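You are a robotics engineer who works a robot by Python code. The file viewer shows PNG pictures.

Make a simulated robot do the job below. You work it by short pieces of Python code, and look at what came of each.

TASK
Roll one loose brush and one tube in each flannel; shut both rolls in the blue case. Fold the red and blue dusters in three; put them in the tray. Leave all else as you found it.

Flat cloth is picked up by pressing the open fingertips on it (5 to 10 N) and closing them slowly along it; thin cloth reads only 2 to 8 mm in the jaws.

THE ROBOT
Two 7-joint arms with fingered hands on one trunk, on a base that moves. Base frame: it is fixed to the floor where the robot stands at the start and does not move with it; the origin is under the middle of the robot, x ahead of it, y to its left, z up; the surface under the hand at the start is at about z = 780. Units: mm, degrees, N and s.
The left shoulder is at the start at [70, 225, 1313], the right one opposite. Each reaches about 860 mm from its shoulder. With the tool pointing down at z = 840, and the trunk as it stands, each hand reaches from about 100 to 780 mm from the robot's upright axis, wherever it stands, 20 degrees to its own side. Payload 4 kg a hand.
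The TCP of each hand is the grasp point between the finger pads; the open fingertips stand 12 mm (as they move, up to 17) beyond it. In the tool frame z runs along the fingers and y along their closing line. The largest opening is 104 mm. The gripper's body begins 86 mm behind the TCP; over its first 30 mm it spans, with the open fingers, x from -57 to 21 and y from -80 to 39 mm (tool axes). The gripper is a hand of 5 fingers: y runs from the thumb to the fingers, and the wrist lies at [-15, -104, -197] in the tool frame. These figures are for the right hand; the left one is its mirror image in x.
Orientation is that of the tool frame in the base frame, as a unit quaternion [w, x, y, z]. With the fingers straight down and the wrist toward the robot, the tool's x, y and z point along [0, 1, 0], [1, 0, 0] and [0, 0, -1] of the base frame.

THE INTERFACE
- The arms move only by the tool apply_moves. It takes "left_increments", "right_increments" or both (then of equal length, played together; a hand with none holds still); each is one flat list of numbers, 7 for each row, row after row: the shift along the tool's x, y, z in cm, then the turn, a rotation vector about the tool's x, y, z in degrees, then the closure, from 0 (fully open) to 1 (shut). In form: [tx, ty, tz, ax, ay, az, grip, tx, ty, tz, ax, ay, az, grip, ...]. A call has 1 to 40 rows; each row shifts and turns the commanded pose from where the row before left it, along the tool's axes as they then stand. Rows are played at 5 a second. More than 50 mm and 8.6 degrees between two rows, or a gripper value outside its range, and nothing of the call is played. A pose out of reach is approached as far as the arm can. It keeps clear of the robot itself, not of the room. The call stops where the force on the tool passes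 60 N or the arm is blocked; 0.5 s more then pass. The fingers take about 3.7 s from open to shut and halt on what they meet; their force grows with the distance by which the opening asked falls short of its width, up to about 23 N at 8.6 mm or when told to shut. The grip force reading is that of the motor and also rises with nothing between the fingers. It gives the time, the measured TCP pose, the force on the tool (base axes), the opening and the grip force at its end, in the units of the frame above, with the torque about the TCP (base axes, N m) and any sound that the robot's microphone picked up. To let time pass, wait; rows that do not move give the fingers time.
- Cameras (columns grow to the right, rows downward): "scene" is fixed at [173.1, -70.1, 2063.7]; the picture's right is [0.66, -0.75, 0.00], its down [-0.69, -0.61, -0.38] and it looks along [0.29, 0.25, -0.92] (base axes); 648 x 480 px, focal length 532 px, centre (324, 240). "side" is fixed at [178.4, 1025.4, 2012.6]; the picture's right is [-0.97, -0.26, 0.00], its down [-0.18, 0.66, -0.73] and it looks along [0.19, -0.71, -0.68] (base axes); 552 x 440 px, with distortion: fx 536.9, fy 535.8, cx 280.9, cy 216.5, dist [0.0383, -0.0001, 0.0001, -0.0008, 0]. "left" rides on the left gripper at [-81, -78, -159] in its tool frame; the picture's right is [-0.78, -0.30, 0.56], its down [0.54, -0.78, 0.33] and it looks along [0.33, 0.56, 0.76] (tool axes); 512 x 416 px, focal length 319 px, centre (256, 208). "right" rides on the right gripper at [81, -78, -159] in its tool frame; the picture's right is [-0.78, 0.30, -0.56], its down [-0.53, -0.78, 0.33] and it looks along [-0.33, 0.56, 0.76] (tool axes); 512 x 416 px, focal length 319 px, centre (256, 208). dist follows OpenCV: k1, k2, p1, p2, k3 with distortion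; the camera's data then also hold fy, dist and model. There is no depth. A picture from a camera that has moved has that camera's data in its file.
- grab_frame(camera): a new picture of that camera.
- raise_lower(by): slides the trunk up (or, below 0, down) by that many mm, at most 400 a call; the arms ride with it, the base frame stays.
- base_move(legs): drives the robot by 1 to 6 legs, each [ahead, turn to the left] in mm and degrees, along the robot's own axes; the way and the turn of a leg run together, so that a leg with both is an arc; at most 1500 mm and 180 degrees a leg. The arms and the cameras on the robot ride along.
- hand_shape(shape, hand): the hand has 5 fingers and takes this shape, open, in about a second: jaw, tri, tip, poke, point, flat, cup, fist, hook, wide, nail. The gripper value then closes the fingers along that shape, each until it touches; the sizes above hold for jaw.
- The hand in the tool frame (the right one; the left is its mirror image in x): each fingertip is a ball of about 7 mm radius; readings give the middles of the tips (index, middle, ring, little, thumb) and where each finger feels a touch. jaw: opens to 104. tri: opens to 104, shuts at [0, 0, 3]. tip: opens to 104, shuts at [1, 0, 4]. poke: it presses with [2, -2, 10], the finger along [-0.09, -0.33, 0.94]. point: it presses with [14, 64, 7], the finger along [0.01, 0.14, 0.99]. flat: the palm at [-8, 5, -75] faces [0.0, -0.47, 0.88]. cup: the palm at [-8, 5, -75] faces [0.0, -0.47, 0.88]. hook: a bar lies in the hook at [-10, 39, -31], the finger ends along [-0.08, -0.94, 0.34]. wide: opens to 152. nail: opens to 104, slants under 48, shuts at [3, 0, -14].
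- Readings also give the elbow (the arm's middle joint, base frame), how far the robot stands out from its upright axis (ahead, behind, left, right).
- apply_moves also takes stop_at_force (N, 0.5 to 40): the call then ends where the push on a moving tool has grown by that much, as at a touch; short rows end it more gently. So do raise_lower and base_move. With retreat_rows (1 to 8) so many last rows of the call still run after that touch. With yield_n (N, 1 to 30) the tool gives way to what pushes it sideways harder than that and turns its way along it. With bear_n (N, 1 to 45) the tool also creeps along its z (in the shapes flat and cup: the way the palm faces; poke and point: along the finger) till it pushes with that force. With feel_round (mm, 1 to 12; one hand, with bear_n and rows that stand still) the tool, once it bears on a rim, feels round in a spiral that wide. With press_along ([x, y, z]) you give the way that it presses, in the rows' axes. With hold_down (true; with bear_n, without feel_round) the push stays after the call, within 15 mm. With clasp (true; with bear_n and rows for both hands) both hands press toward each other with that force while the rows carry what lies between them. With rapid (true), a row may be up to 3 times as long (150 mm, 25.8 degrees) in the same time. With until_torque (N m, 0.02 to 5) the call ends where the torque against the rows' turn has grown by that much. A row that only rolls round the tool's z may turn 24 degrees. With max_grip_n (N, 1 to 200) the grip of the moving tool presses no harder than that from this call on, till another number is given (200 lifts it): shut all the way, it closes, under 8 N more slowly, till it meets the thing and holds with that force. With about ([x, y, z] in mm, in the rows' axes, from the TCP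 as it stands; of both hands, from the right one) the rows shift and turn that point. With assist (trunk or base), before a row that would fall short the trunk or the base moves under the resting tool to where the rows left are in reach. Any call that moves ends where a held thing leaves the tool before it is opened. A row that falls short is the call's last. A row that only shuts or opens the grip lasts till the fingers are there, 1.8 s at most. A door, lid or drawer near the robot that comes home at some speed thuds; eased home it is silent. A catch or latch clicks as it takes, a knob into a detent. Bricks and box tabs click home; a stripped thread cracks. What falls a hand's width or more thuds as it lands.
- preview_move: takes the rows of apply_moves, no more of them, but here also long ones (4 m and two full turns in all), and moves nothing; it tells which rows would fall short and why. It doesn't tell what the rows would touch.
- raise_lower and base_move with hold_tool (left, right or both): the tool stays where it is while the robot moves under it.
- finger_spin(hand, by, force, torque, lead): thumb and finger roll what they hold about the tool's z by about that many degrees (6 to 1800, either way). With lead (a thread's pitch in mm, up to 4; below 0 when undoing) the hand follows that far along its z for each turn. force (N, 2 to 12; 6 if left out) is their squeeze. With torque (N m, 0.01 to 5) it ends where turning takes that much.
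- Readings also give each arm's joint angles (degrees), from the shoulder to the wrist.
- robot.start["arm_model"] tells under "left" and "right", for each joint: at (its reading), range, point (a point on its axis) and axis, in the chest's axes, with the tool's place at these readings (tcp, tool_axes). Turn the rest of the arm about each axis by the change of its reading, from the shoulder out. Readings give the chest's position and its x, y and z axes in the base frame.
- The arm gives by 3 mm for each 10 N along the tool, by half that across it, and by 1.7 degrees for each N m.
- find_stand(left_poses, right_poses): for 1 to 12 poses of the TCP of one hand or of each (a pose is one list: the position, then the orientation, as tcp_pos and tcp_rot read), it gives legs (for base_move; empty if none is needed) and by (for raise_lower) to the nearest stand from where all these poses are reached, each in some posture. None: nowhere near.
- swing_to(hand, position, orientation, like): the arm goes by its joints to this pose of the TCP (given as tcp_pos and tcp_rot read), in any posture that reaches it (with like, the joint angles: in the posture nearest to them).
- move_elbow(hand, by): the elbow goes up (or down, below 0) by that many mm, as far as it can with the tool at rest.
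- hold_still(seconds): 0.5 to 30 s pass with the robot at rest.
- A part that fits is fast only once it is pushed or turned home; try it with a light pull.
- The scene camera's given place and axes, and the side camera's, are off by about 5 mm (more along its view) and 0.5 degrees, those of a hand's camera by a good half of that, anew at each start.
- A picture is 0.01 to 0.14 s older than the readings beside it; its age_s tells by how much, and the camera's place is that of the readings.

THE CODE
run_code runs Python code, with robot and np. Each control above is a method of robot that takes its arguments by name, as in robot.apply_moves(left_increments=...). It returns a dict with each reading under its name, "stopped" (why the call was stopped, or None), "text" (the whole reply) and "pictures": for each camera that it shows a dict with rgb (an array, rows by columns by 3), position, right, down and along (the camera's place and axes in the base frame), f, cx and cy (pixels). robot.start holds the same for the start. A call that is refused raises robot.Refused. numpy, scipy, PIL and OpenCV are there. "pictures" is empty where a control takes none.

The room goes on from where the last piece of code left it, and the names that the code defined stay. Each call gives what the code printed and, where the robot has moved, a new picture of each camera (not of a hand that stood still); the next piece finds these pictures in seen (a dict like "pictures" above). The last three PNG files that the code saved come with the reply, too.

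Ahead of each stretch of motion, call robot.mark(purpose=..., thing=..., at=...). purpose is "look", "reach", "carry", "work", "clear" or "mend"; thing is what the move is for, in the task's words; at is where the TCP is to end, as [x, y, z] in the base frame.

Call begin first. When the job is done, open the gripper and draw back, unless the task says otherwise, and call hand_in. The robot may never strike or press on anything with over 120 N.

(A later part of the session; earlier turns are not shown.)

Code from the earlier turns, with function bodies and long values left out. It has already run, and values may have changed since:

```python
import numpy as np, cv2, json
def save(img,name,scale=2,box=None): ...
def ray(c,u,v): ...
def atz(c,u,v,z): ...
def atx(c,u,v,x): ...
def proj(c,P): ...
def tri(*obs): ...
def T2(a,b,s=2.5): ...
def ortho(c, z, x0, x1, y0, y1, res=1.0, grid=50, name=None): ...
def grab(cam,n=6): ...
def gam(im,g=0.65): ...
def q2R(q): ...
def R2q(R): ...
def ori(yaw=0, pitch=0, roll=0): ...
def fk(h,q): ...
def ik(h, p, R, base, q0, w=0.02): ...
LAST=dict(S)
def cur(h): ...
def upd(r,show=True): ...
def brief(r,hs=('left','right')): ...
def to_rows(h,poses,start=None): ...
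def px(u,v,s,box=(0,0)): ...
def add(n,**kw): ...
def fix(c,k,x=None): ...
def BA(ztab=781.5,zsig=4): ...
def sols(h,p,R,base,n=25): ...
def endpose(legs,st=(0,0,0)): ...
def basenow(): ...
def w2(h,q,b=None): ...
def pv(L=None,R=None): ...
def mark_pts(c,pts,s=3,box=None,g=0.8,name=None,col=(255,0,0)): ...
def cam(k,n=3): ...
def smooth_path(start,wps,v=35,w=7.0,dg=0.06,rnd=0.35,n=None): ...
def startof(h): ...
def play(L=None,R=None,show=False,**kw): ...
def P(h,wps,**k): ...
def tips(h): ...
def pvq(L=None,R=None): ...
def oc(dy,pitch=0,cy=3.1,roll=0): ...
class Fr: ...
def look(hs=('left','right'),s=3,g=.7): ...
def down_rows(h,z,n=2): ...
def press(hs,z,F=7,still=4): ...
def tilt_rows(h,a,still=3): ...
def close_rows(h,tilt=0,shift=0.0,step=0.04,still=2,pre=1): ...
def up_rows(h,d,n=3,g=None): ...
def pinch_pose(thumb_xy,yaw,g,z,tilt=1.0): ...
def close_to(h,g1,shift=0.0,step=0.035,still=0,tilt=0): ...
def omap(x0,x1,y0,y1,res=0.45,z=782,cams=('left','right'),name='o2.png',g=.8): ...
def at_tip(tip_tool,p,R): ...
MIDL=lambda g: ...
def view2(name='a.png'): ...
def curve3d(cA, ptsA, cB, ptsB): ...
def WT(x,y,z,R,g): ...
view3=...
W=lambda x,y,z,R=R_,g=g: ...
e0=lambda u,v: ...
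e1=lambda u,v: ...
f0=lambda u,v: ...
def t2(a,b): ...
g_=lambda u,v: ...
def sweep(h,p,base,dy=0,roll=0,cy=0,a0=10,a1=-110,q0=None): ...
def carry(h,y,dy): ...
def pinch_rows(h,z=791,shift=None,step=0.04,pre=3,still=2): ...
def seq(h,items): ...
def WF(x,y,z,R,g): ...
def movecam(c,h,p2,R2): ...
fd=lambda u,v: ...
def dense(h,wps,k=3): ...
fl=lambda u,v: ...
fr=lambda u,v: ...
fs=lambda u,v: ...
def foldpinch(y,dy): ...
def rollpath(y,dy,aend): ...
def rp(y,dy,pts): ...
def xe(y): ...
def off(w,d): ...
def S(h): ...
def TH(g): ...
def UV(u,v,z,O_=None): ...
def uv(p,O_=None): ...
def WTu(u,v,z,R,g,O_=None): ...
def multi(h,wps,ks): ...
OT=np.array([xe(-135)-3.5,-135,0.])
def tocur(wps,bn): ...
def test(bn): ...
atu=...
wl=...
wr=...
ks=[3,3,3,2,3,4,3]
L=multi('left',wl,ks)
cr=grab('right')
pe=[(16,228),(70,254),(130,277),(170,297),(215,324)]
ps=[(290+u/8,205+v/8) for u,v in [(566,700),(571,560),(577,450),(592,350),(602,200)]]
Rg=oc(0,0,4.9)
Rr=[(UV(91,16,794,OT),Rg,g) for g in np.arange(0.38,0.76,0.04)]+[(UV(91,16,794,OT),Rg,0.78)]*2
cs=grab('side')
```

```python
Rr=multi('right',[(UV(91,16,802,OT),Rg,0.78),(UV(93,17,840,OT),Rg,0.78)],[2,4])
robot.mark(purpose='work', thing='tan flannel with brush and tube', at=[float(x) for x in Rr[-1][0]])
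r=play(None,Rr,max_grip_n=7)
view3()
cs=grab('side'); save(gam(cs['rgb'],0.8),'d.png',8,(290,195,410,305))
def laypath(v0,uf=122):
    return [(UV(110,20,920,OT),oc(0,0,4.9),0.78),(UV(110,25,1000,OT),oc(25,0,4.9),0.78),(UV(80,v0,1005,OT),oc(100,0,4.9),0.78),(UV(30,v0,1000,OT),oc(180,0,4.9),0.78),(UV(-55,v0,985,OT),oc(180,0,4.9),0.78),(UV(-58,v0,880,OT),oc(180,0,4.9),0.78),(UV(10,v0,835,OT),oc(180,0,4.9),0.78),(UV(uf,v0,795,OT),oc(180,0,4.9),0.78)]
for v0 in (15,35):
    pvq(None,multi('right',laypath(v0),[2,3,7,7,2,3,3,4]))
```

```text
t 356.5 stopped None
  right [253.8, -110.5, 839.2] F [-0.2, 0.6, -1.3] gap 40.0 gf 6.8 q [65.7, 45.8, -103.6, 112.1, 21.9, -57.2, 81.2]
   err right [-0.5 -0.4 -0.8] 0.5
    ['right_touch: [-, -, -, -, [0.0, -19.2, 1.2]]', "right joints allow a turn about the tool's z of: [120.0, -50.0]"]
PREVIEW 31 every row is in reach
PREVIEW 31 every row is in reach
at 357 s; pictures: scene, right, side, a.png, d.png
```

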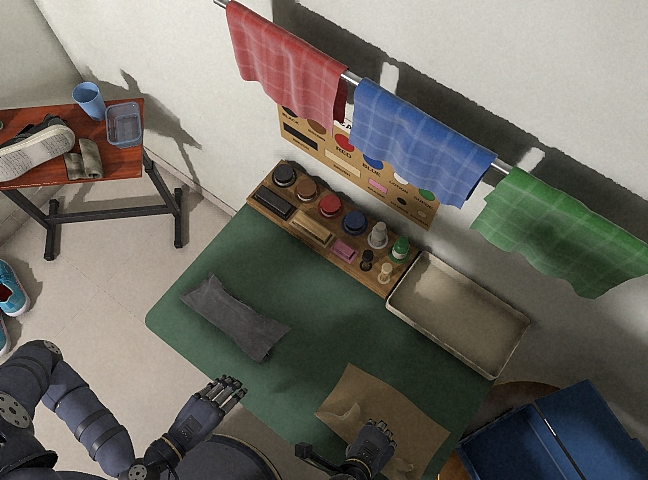

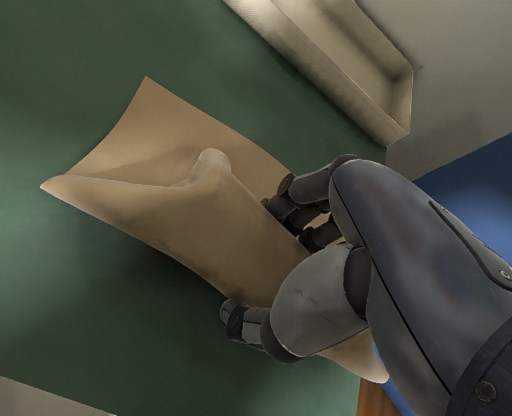

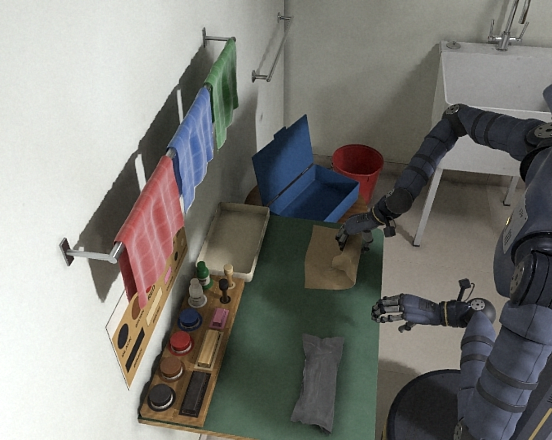

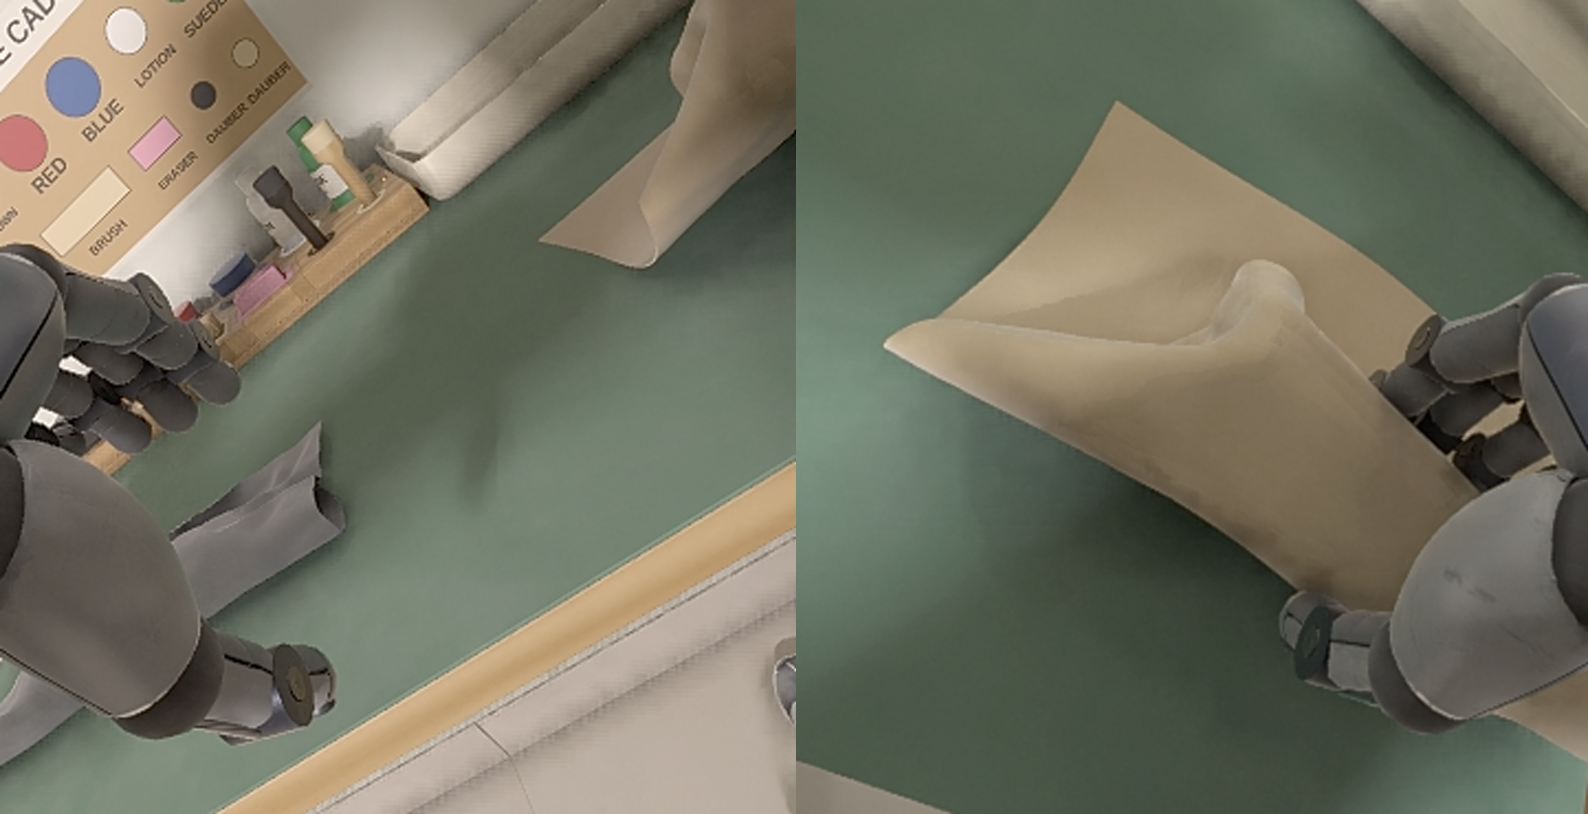

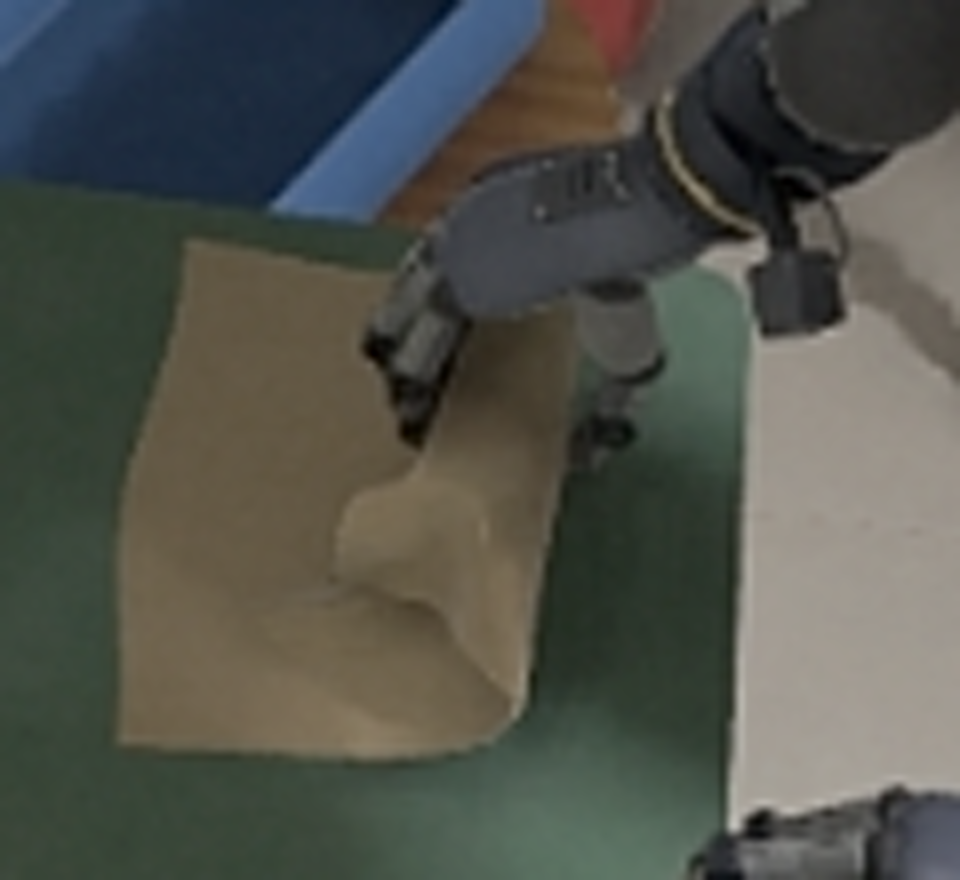

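```python
w=[(UV(115,20,930,OT),oc(0,0,4.9),0.78),(UV(118,25,995,OT),oc(22,0,4.9),0.78),(UV(90,30,1003,OT),oc(100,0,4.9),0.78),(UV(45,35,1000,OT),oc(180,0,4.9),0.78)]
Rr=multi('right',w,[5,4,10,11])
if pvq(None,Rr):
    robot.mark(purpose='work', thing='tan flannel with brush and tube', at=[float(x) for x in Rr[-1][0]])
    r=play(None,Rr,max_grip_n=8)
    view3()
    cs=grab('side'); save(gam(cs['rgb'],0.8),'d.png',6,(290,160,450,305))
```

```text
PREVIEW 30 every row is in reach
t 363.1 stopped None
  right [206.1, -96.5, 999.3] F [0.6, -0.5, -2.0] gap 36.5 gf 8.3 q [87.4, 27.4, -97.6, 88.2, 116.8, -105.0, -128.2]
   err right [ 1.1 -0.2 -0.7] 0.4
    ['right_touch: [-, -, -, -, [1.2, -17.7, 1.8]]', "right joints allow a turn about the tool's z of: [270.0, -60.0]"]
at 365 s; pictures: scene, right, side, a.png, d.png
```

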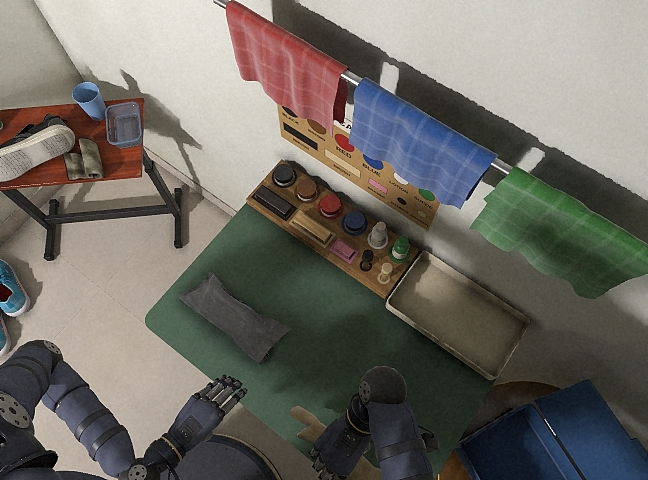

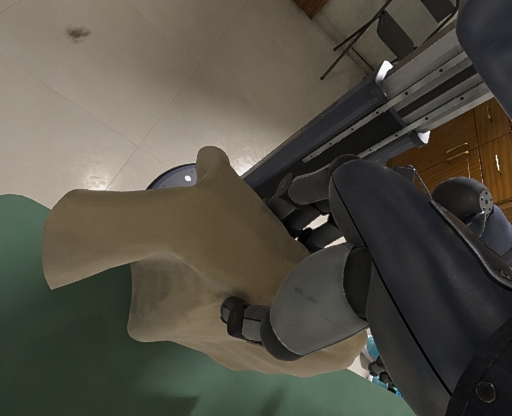

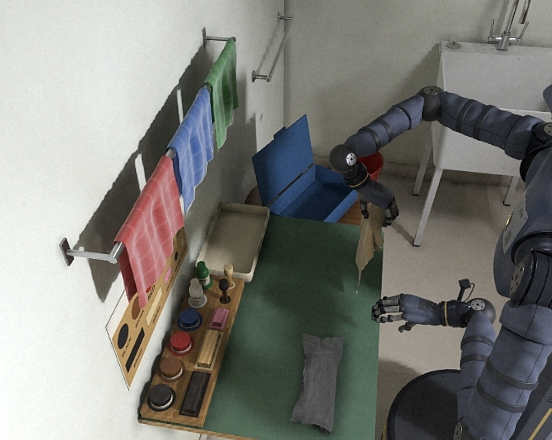

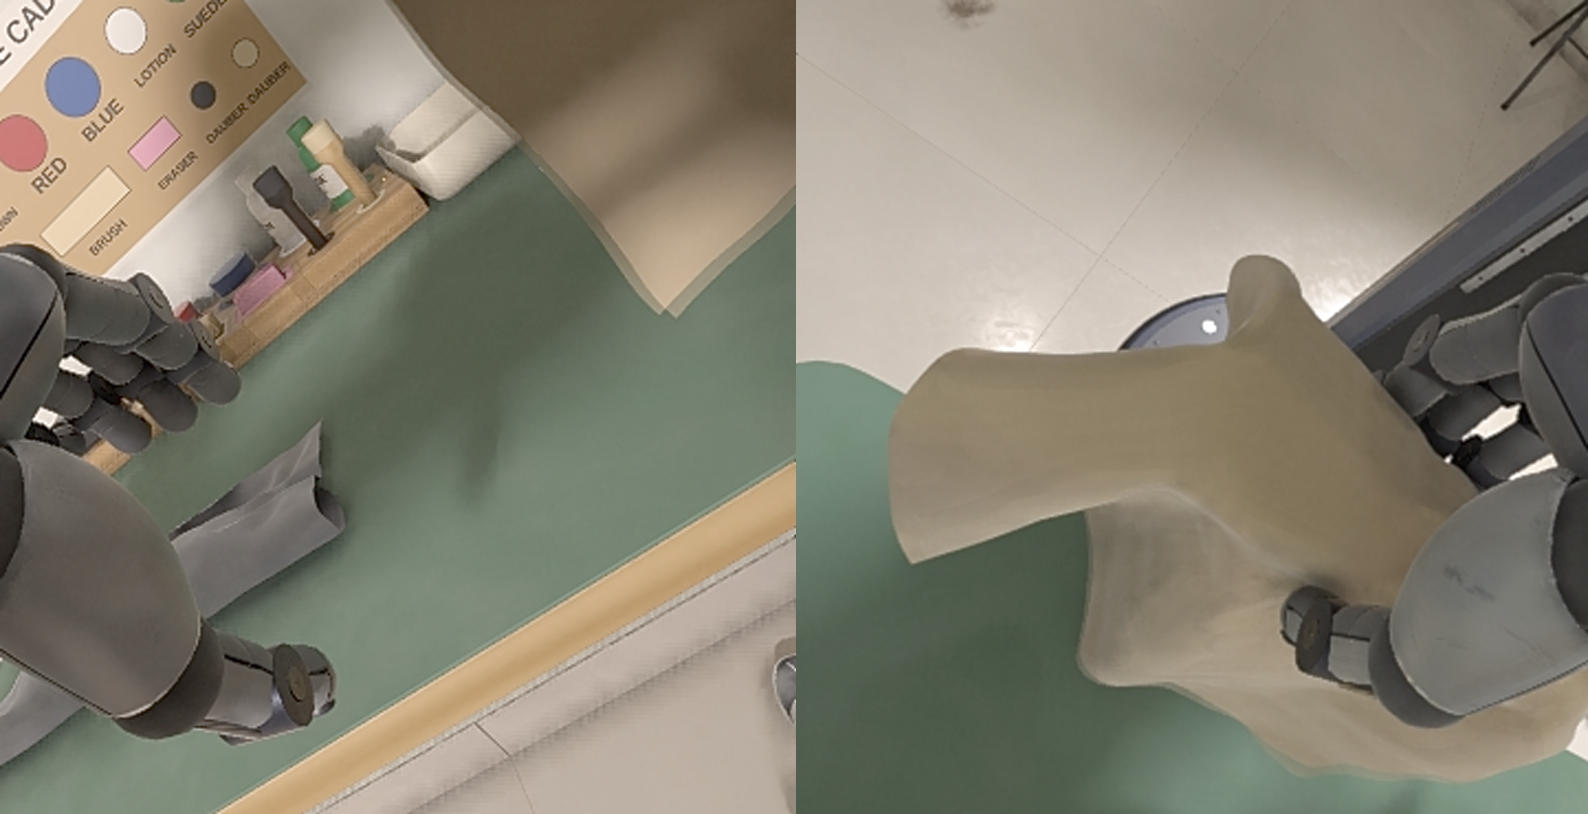

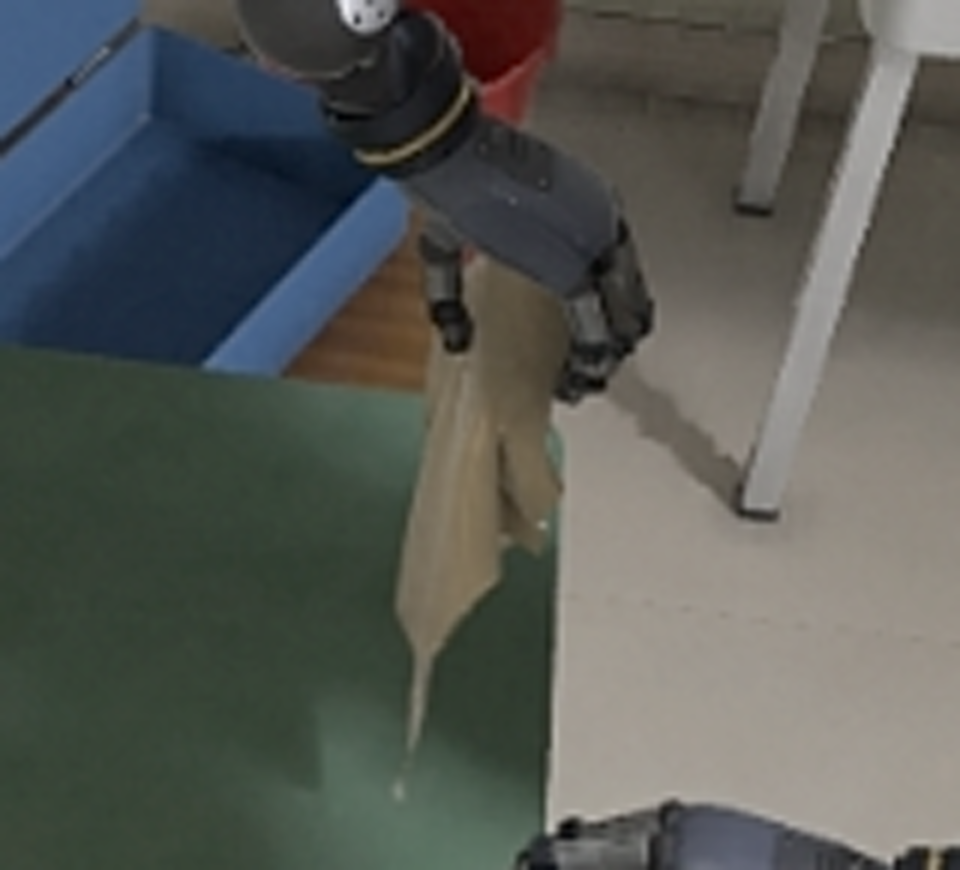

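```python
cl=grab('left',1); cr=grab('right',1); cs=grab('side',2)
save(gam(cl['rgb'],0.7),'l.png',2); save(gam(cr['rgb'],0.7),'r.png',2)
print(LAST['right_finger_gap'])
```

```text
36.5
at 365 s; pictures: l.png, r.png
```

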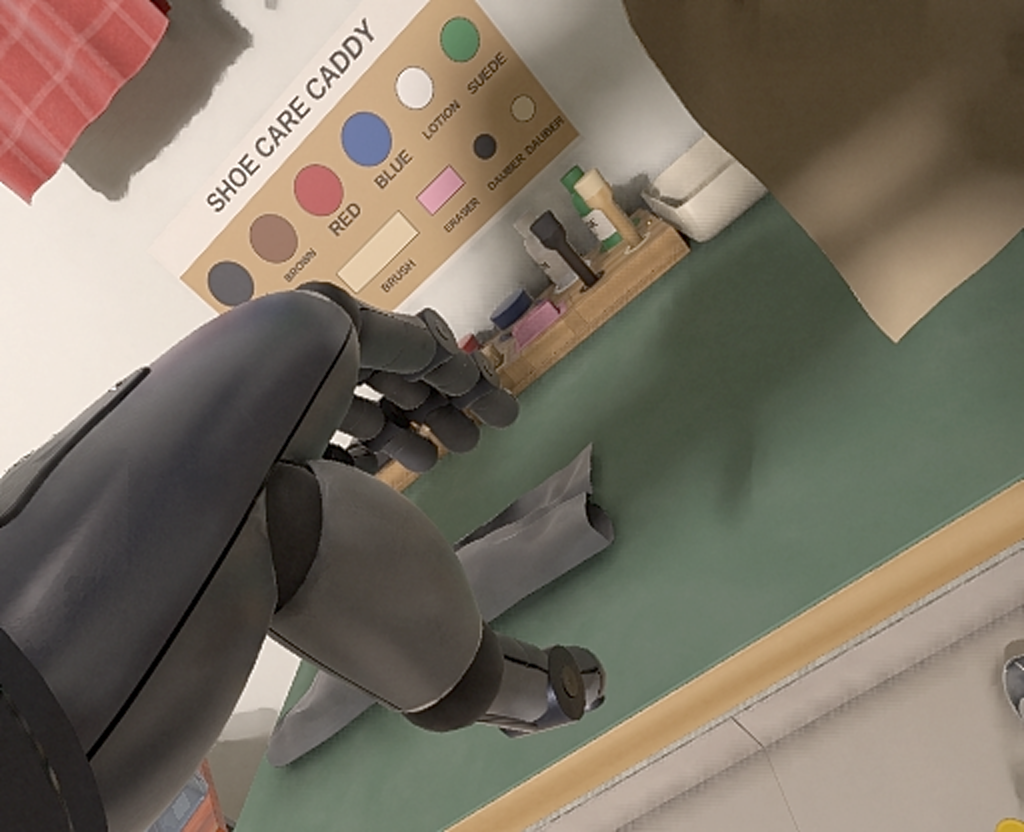

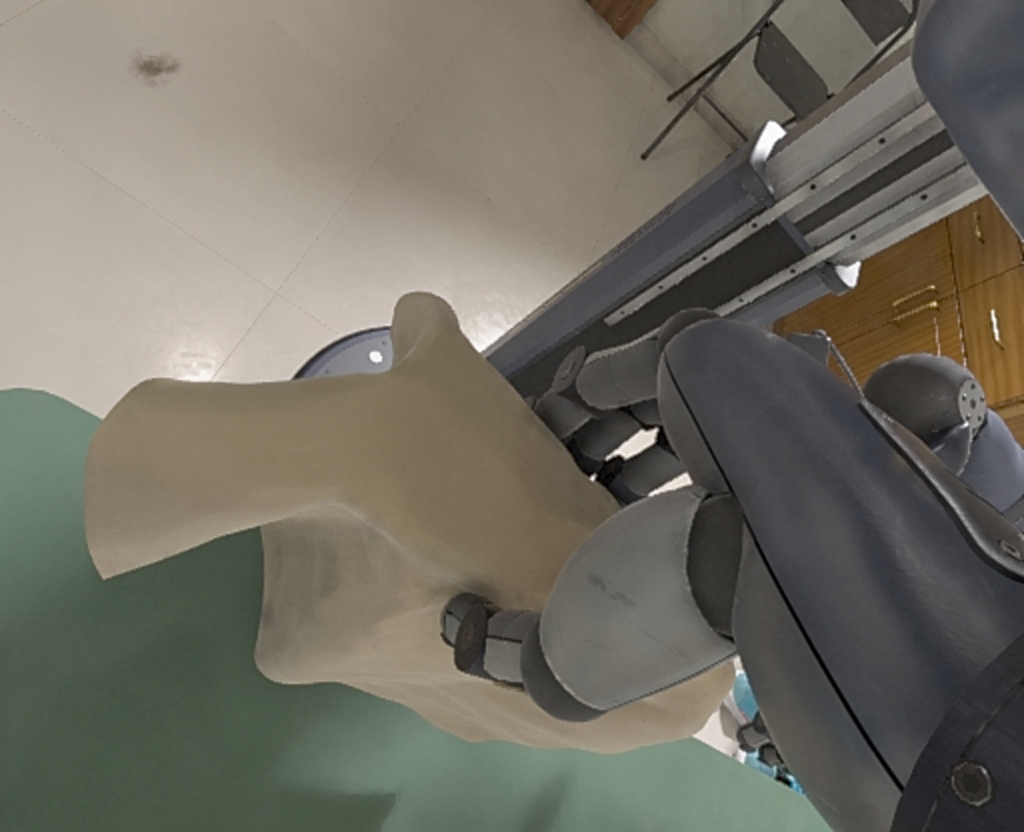

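```python
p,e=tri((cl,896/2,343/2),(cs,290+398/6,160+800/6)); print(uv(p,OT),e)
print(uv(atu(cl,510,116,70),OT), uv(atu(cr,258/2,660/2,85),OT), uv(atu(cr,104/2,578/2,70),OT))
R180=oc(180,0,4.9)
w=[(UV(-58,35,985,OT),R180,0.78),(UV(-62,35,890,OT),R180,0.78),(UV(10,35,838,OT),R180,0.78),(UV(95,35,818,OT),R180,0.78)]
Rr=smooth_path(S('right'),w,v=20)
print(len(Rr))
if pvq(None,Rr):
    robot.mark(purpose='work', thing='tan flannel with brush and tube', at=[float(x) for x in Rr[-1][0]])
    r=play(None,Rr)
    view3()
    cs=grab('side'); save(gam(cs['rgb'],0.8),'d.png',8,(290,205,410,315))
```

```text
[ 71. 151. 798.] [0.8, 0.8]
[ 70.  97. 806.] [ 85.  17. 850.] [ 70. -55. 778.]
21
PREVIEW 21 every row is in reach
t 369.6 stopped None
  right [255.5, -92.7, 816.7] F [-2.2, 0.2, 0.6] gap 36.5 gf 8.0 q [70.2, 12.5, -103.1, 54.2, 103.9, -96.5, -148.9]
   err right [ 0.7 -0.7 -1.3] 0.5
    ['right_touch: [-, -, -, -, [1.1, -17.8, -0.9]]', "right joints allow a turn about the tool's z of: [120.0, -40.0]"]
at 370 s; pictures: scene, right, side, a.png, d.png
```

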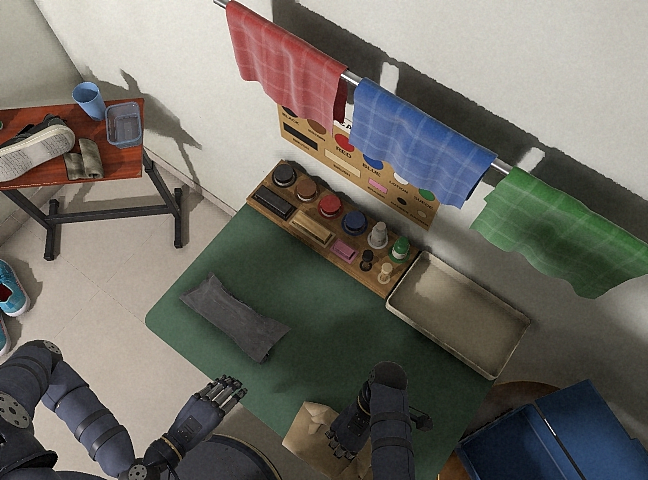

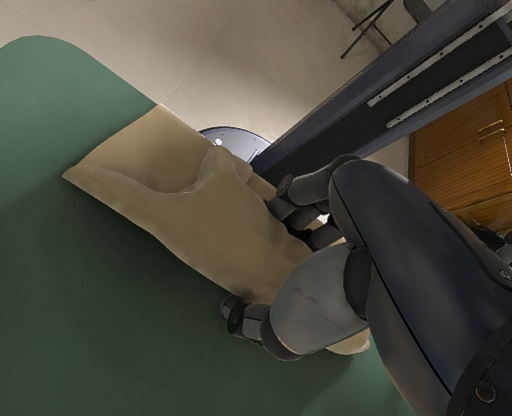

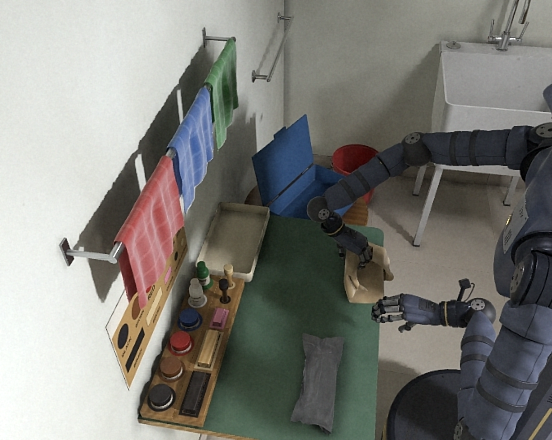

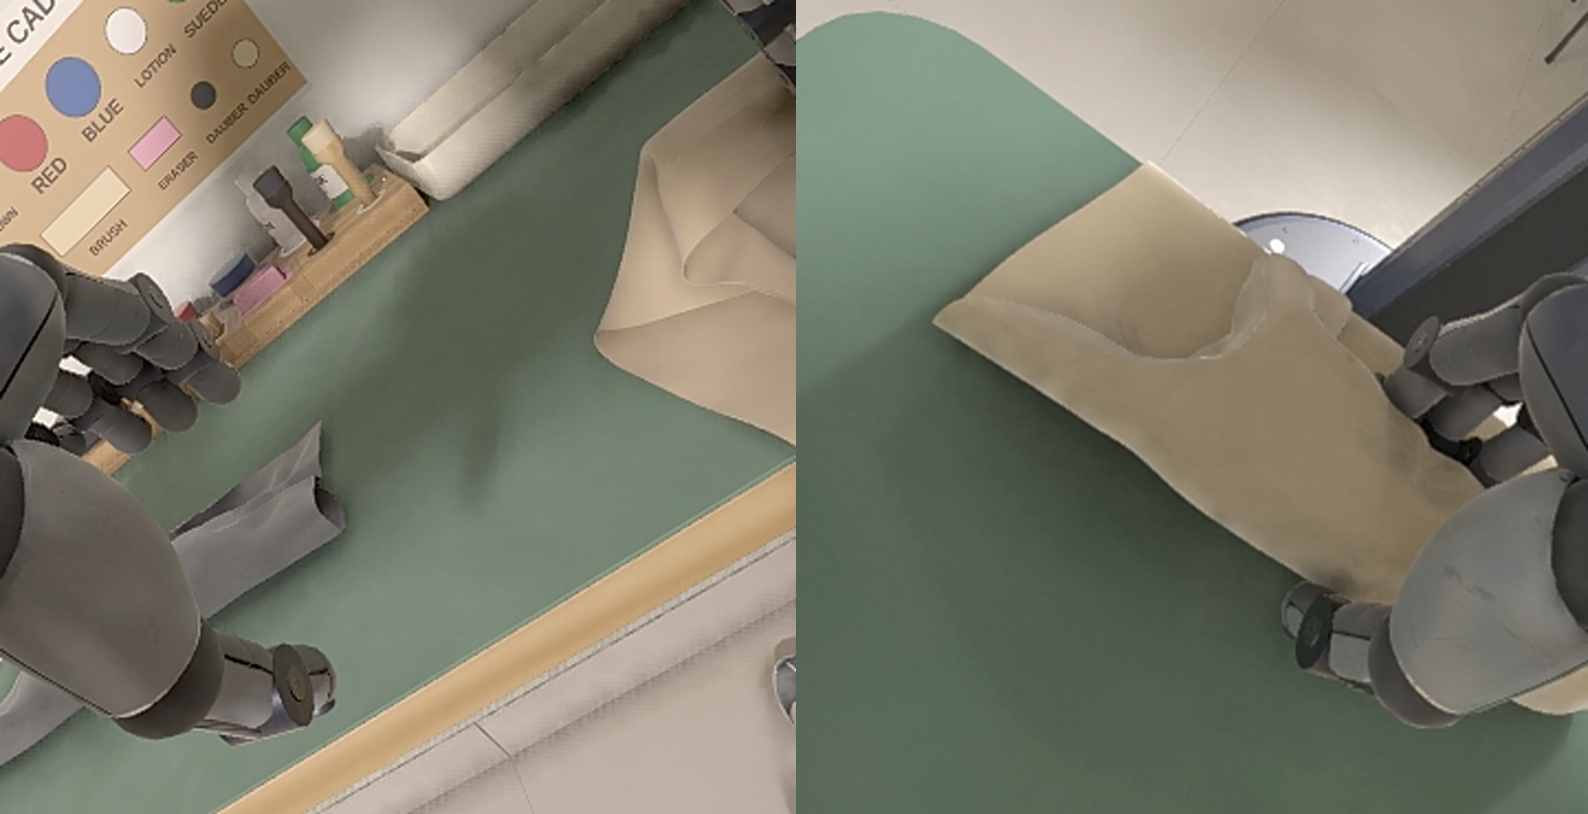

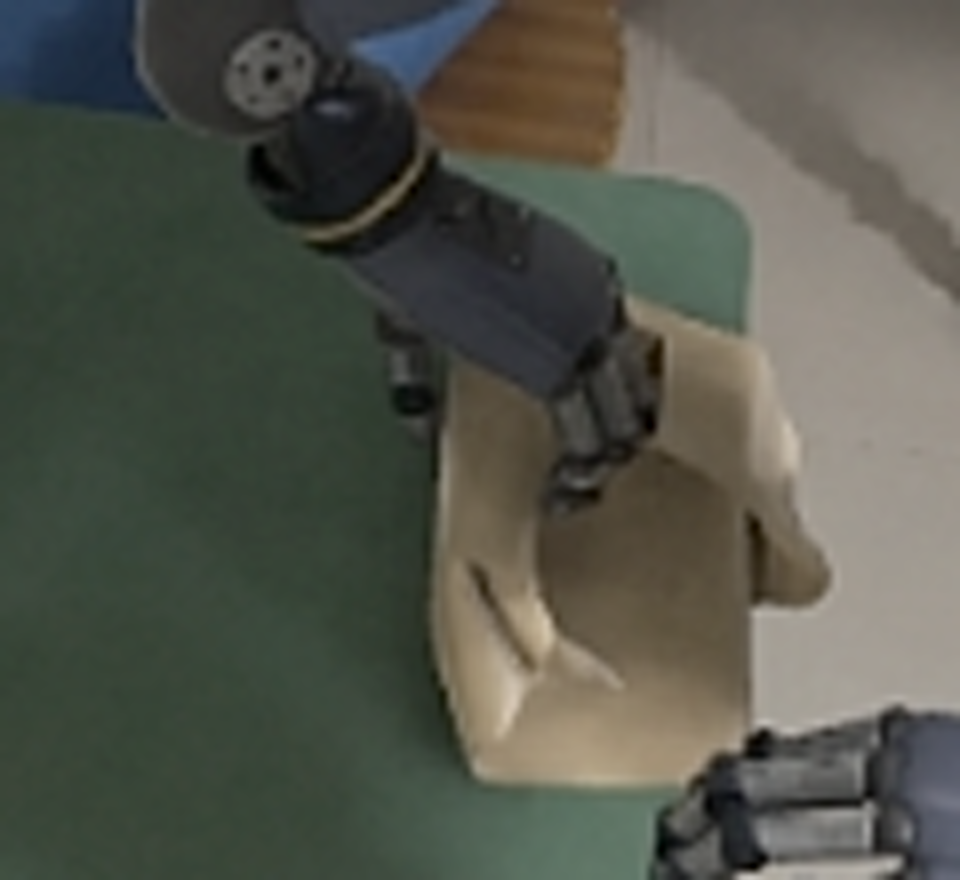

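```python
csc=grab('scene',8); cs=grab('side',8); cr=grab('right'); cl=grab('left')
save(gam(csc['rgb'],0.7),'s.png',9,(270,385,400,480))
save(gam(cs['rgb'],0.8),'d.png',12,(335,230,405,315))
save(gam(cr['rgb'],0.7),'r.png',4,(40,80,330,300))
print([uv(atz(cs,290+u/8,205+v/8,783),OT).tolist() for u,v in [(750,340),(748,520),(650,450),(748,720),(478,780)]])
print([uv(atz(cr,u,v,783),OT).tolist() for u,v in [(158,103),(64,176),(205,138)]])
```

```text
[[-1.0, -62.0, 783.0], [-4.0, 33.0, 783.0], [35.0, 4.0, 783.0], [-7.0, 131.0, 783.0], [87.0, 175.0, 783.0]]
[[4.0, -65.0, 783.0], [90.0, -81.0, 783.0], [4.0, -24.0, 783.0]]
at 370 s; pictures: s.png, d.png, r.png
```

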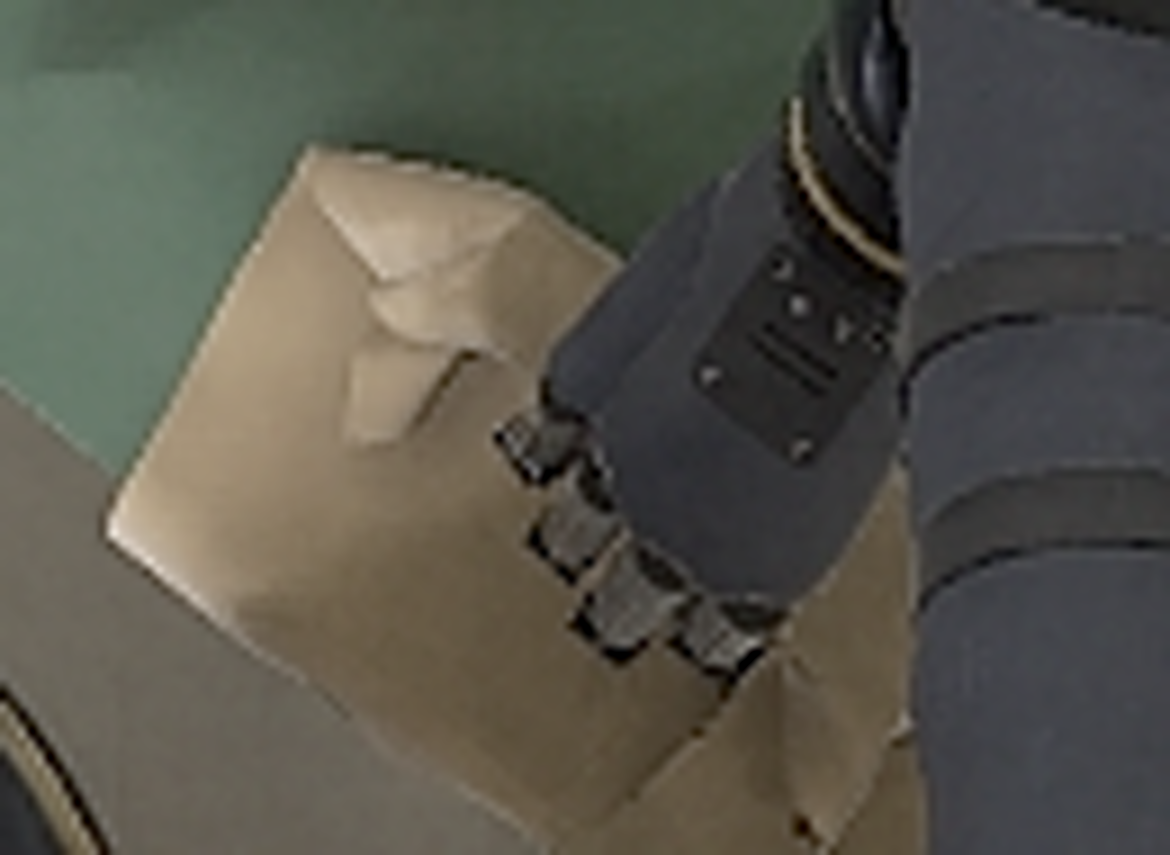

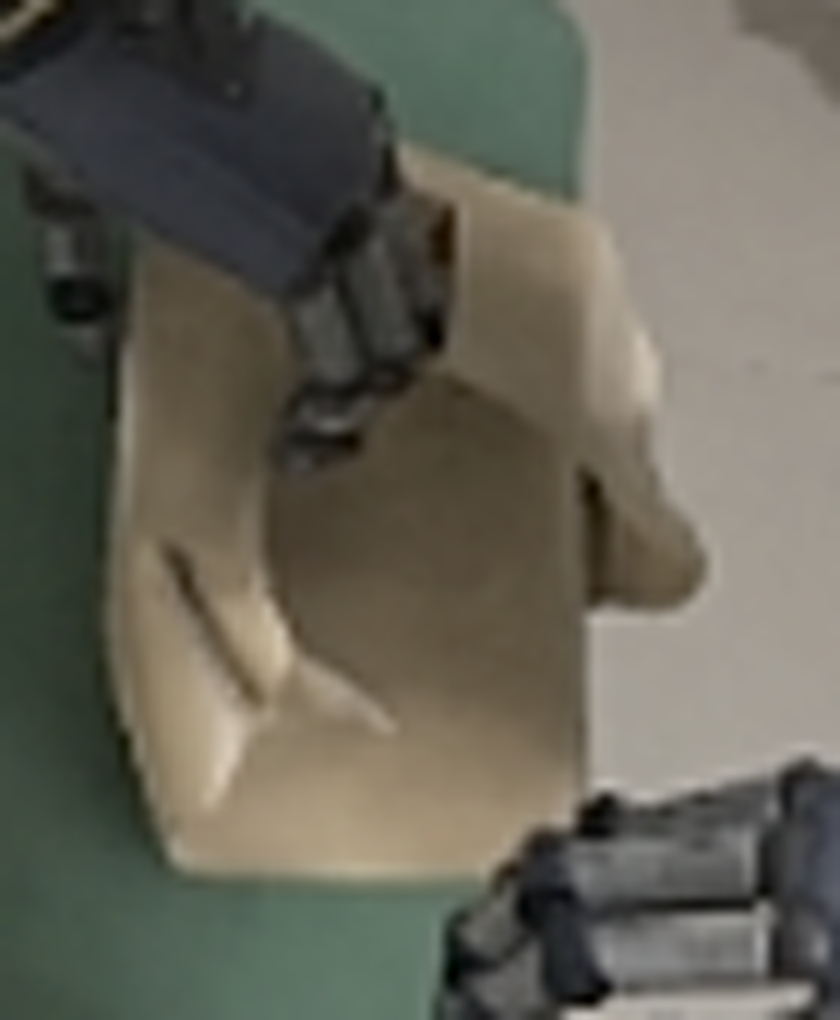

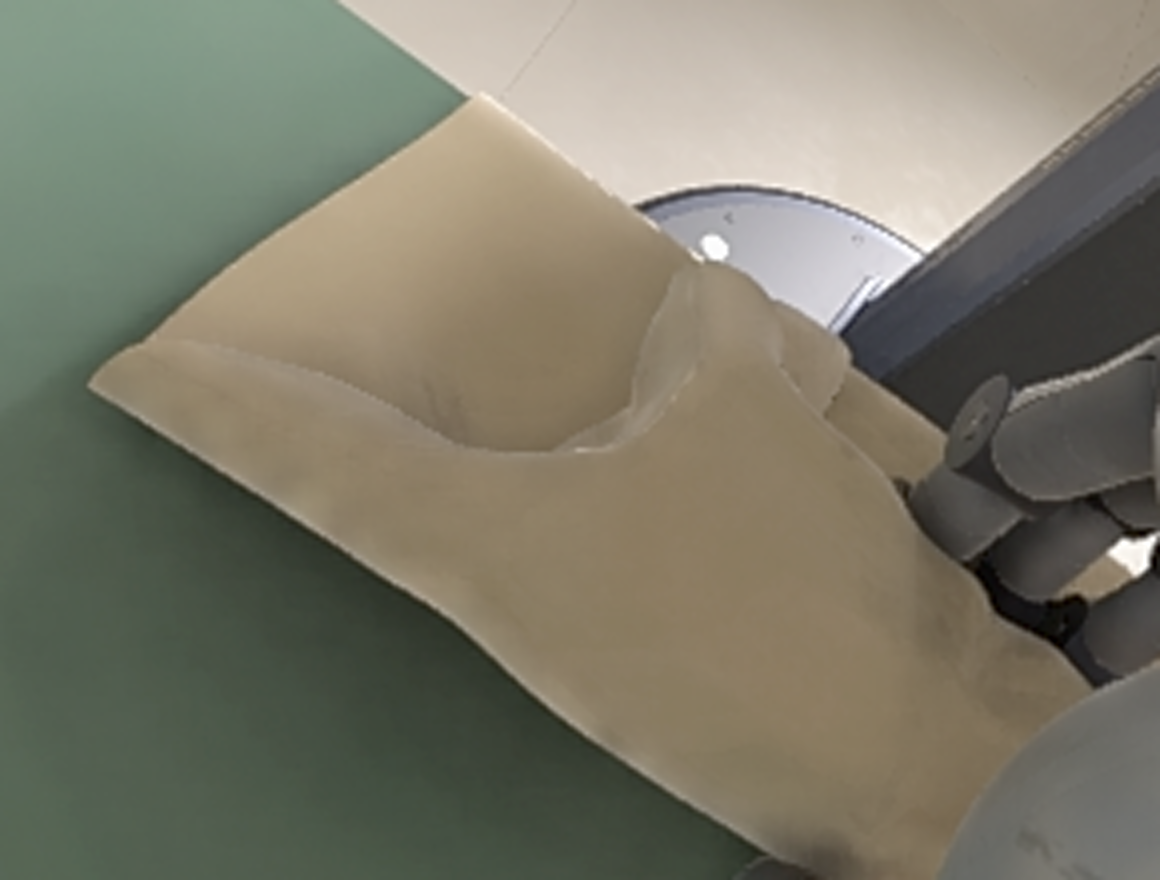

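```python
w=[(UV(122,35,806,OT),R180,0.78),(UV(131,35,798,OT),R180,0.78)]
Rr=multi('right',w,[4,2])
pvq(None,Rr+[(UV(142,35,794,OT),R180,0.78)])
if pvq(None,Rr):
    robot.mark(purpose='work', thing='tan flannel with brush and tube', at=[float(x) for x in Rr[-1][0]])
    r=play(None,Rr+[Rr[-1]])
    csc=grab('scene',8); cs=grab('side',8); cr=grab('right'); cl=grab('left')
    save(gam(csc['rgb'],0.7),'s.png',9,(270,385,400,480))
    save(gam(cs['rgb'],0.8),'d.png',12,(325,230,405,315))
    save(gam(cr['rgb'],0.7),'r.png',4,(40,60,330,300))
```

```text
PREVIEW 7 every row is in reach
PREVIEW 6 every row is in reach
t 371.3 stopped None
  right [290.4, -89.3, 797.0] F [-1.1, -0.9, -1.0] gap 36.5 gf 8.1 q [67.4, 1.5, -102.9, 30.5, 102.1, -99.1, -161.2]
   err right [-0.2 -0.4 -1. ] 0.5
    ['right_touch: [-, -, -, -, [0.9, -18.3, -0.1]]', "right joints allow a turn about the tool's z of: [120.0, -20.0]"]
at 372 s; pictures: scene, right, side, s.png, d.png, r.png
```

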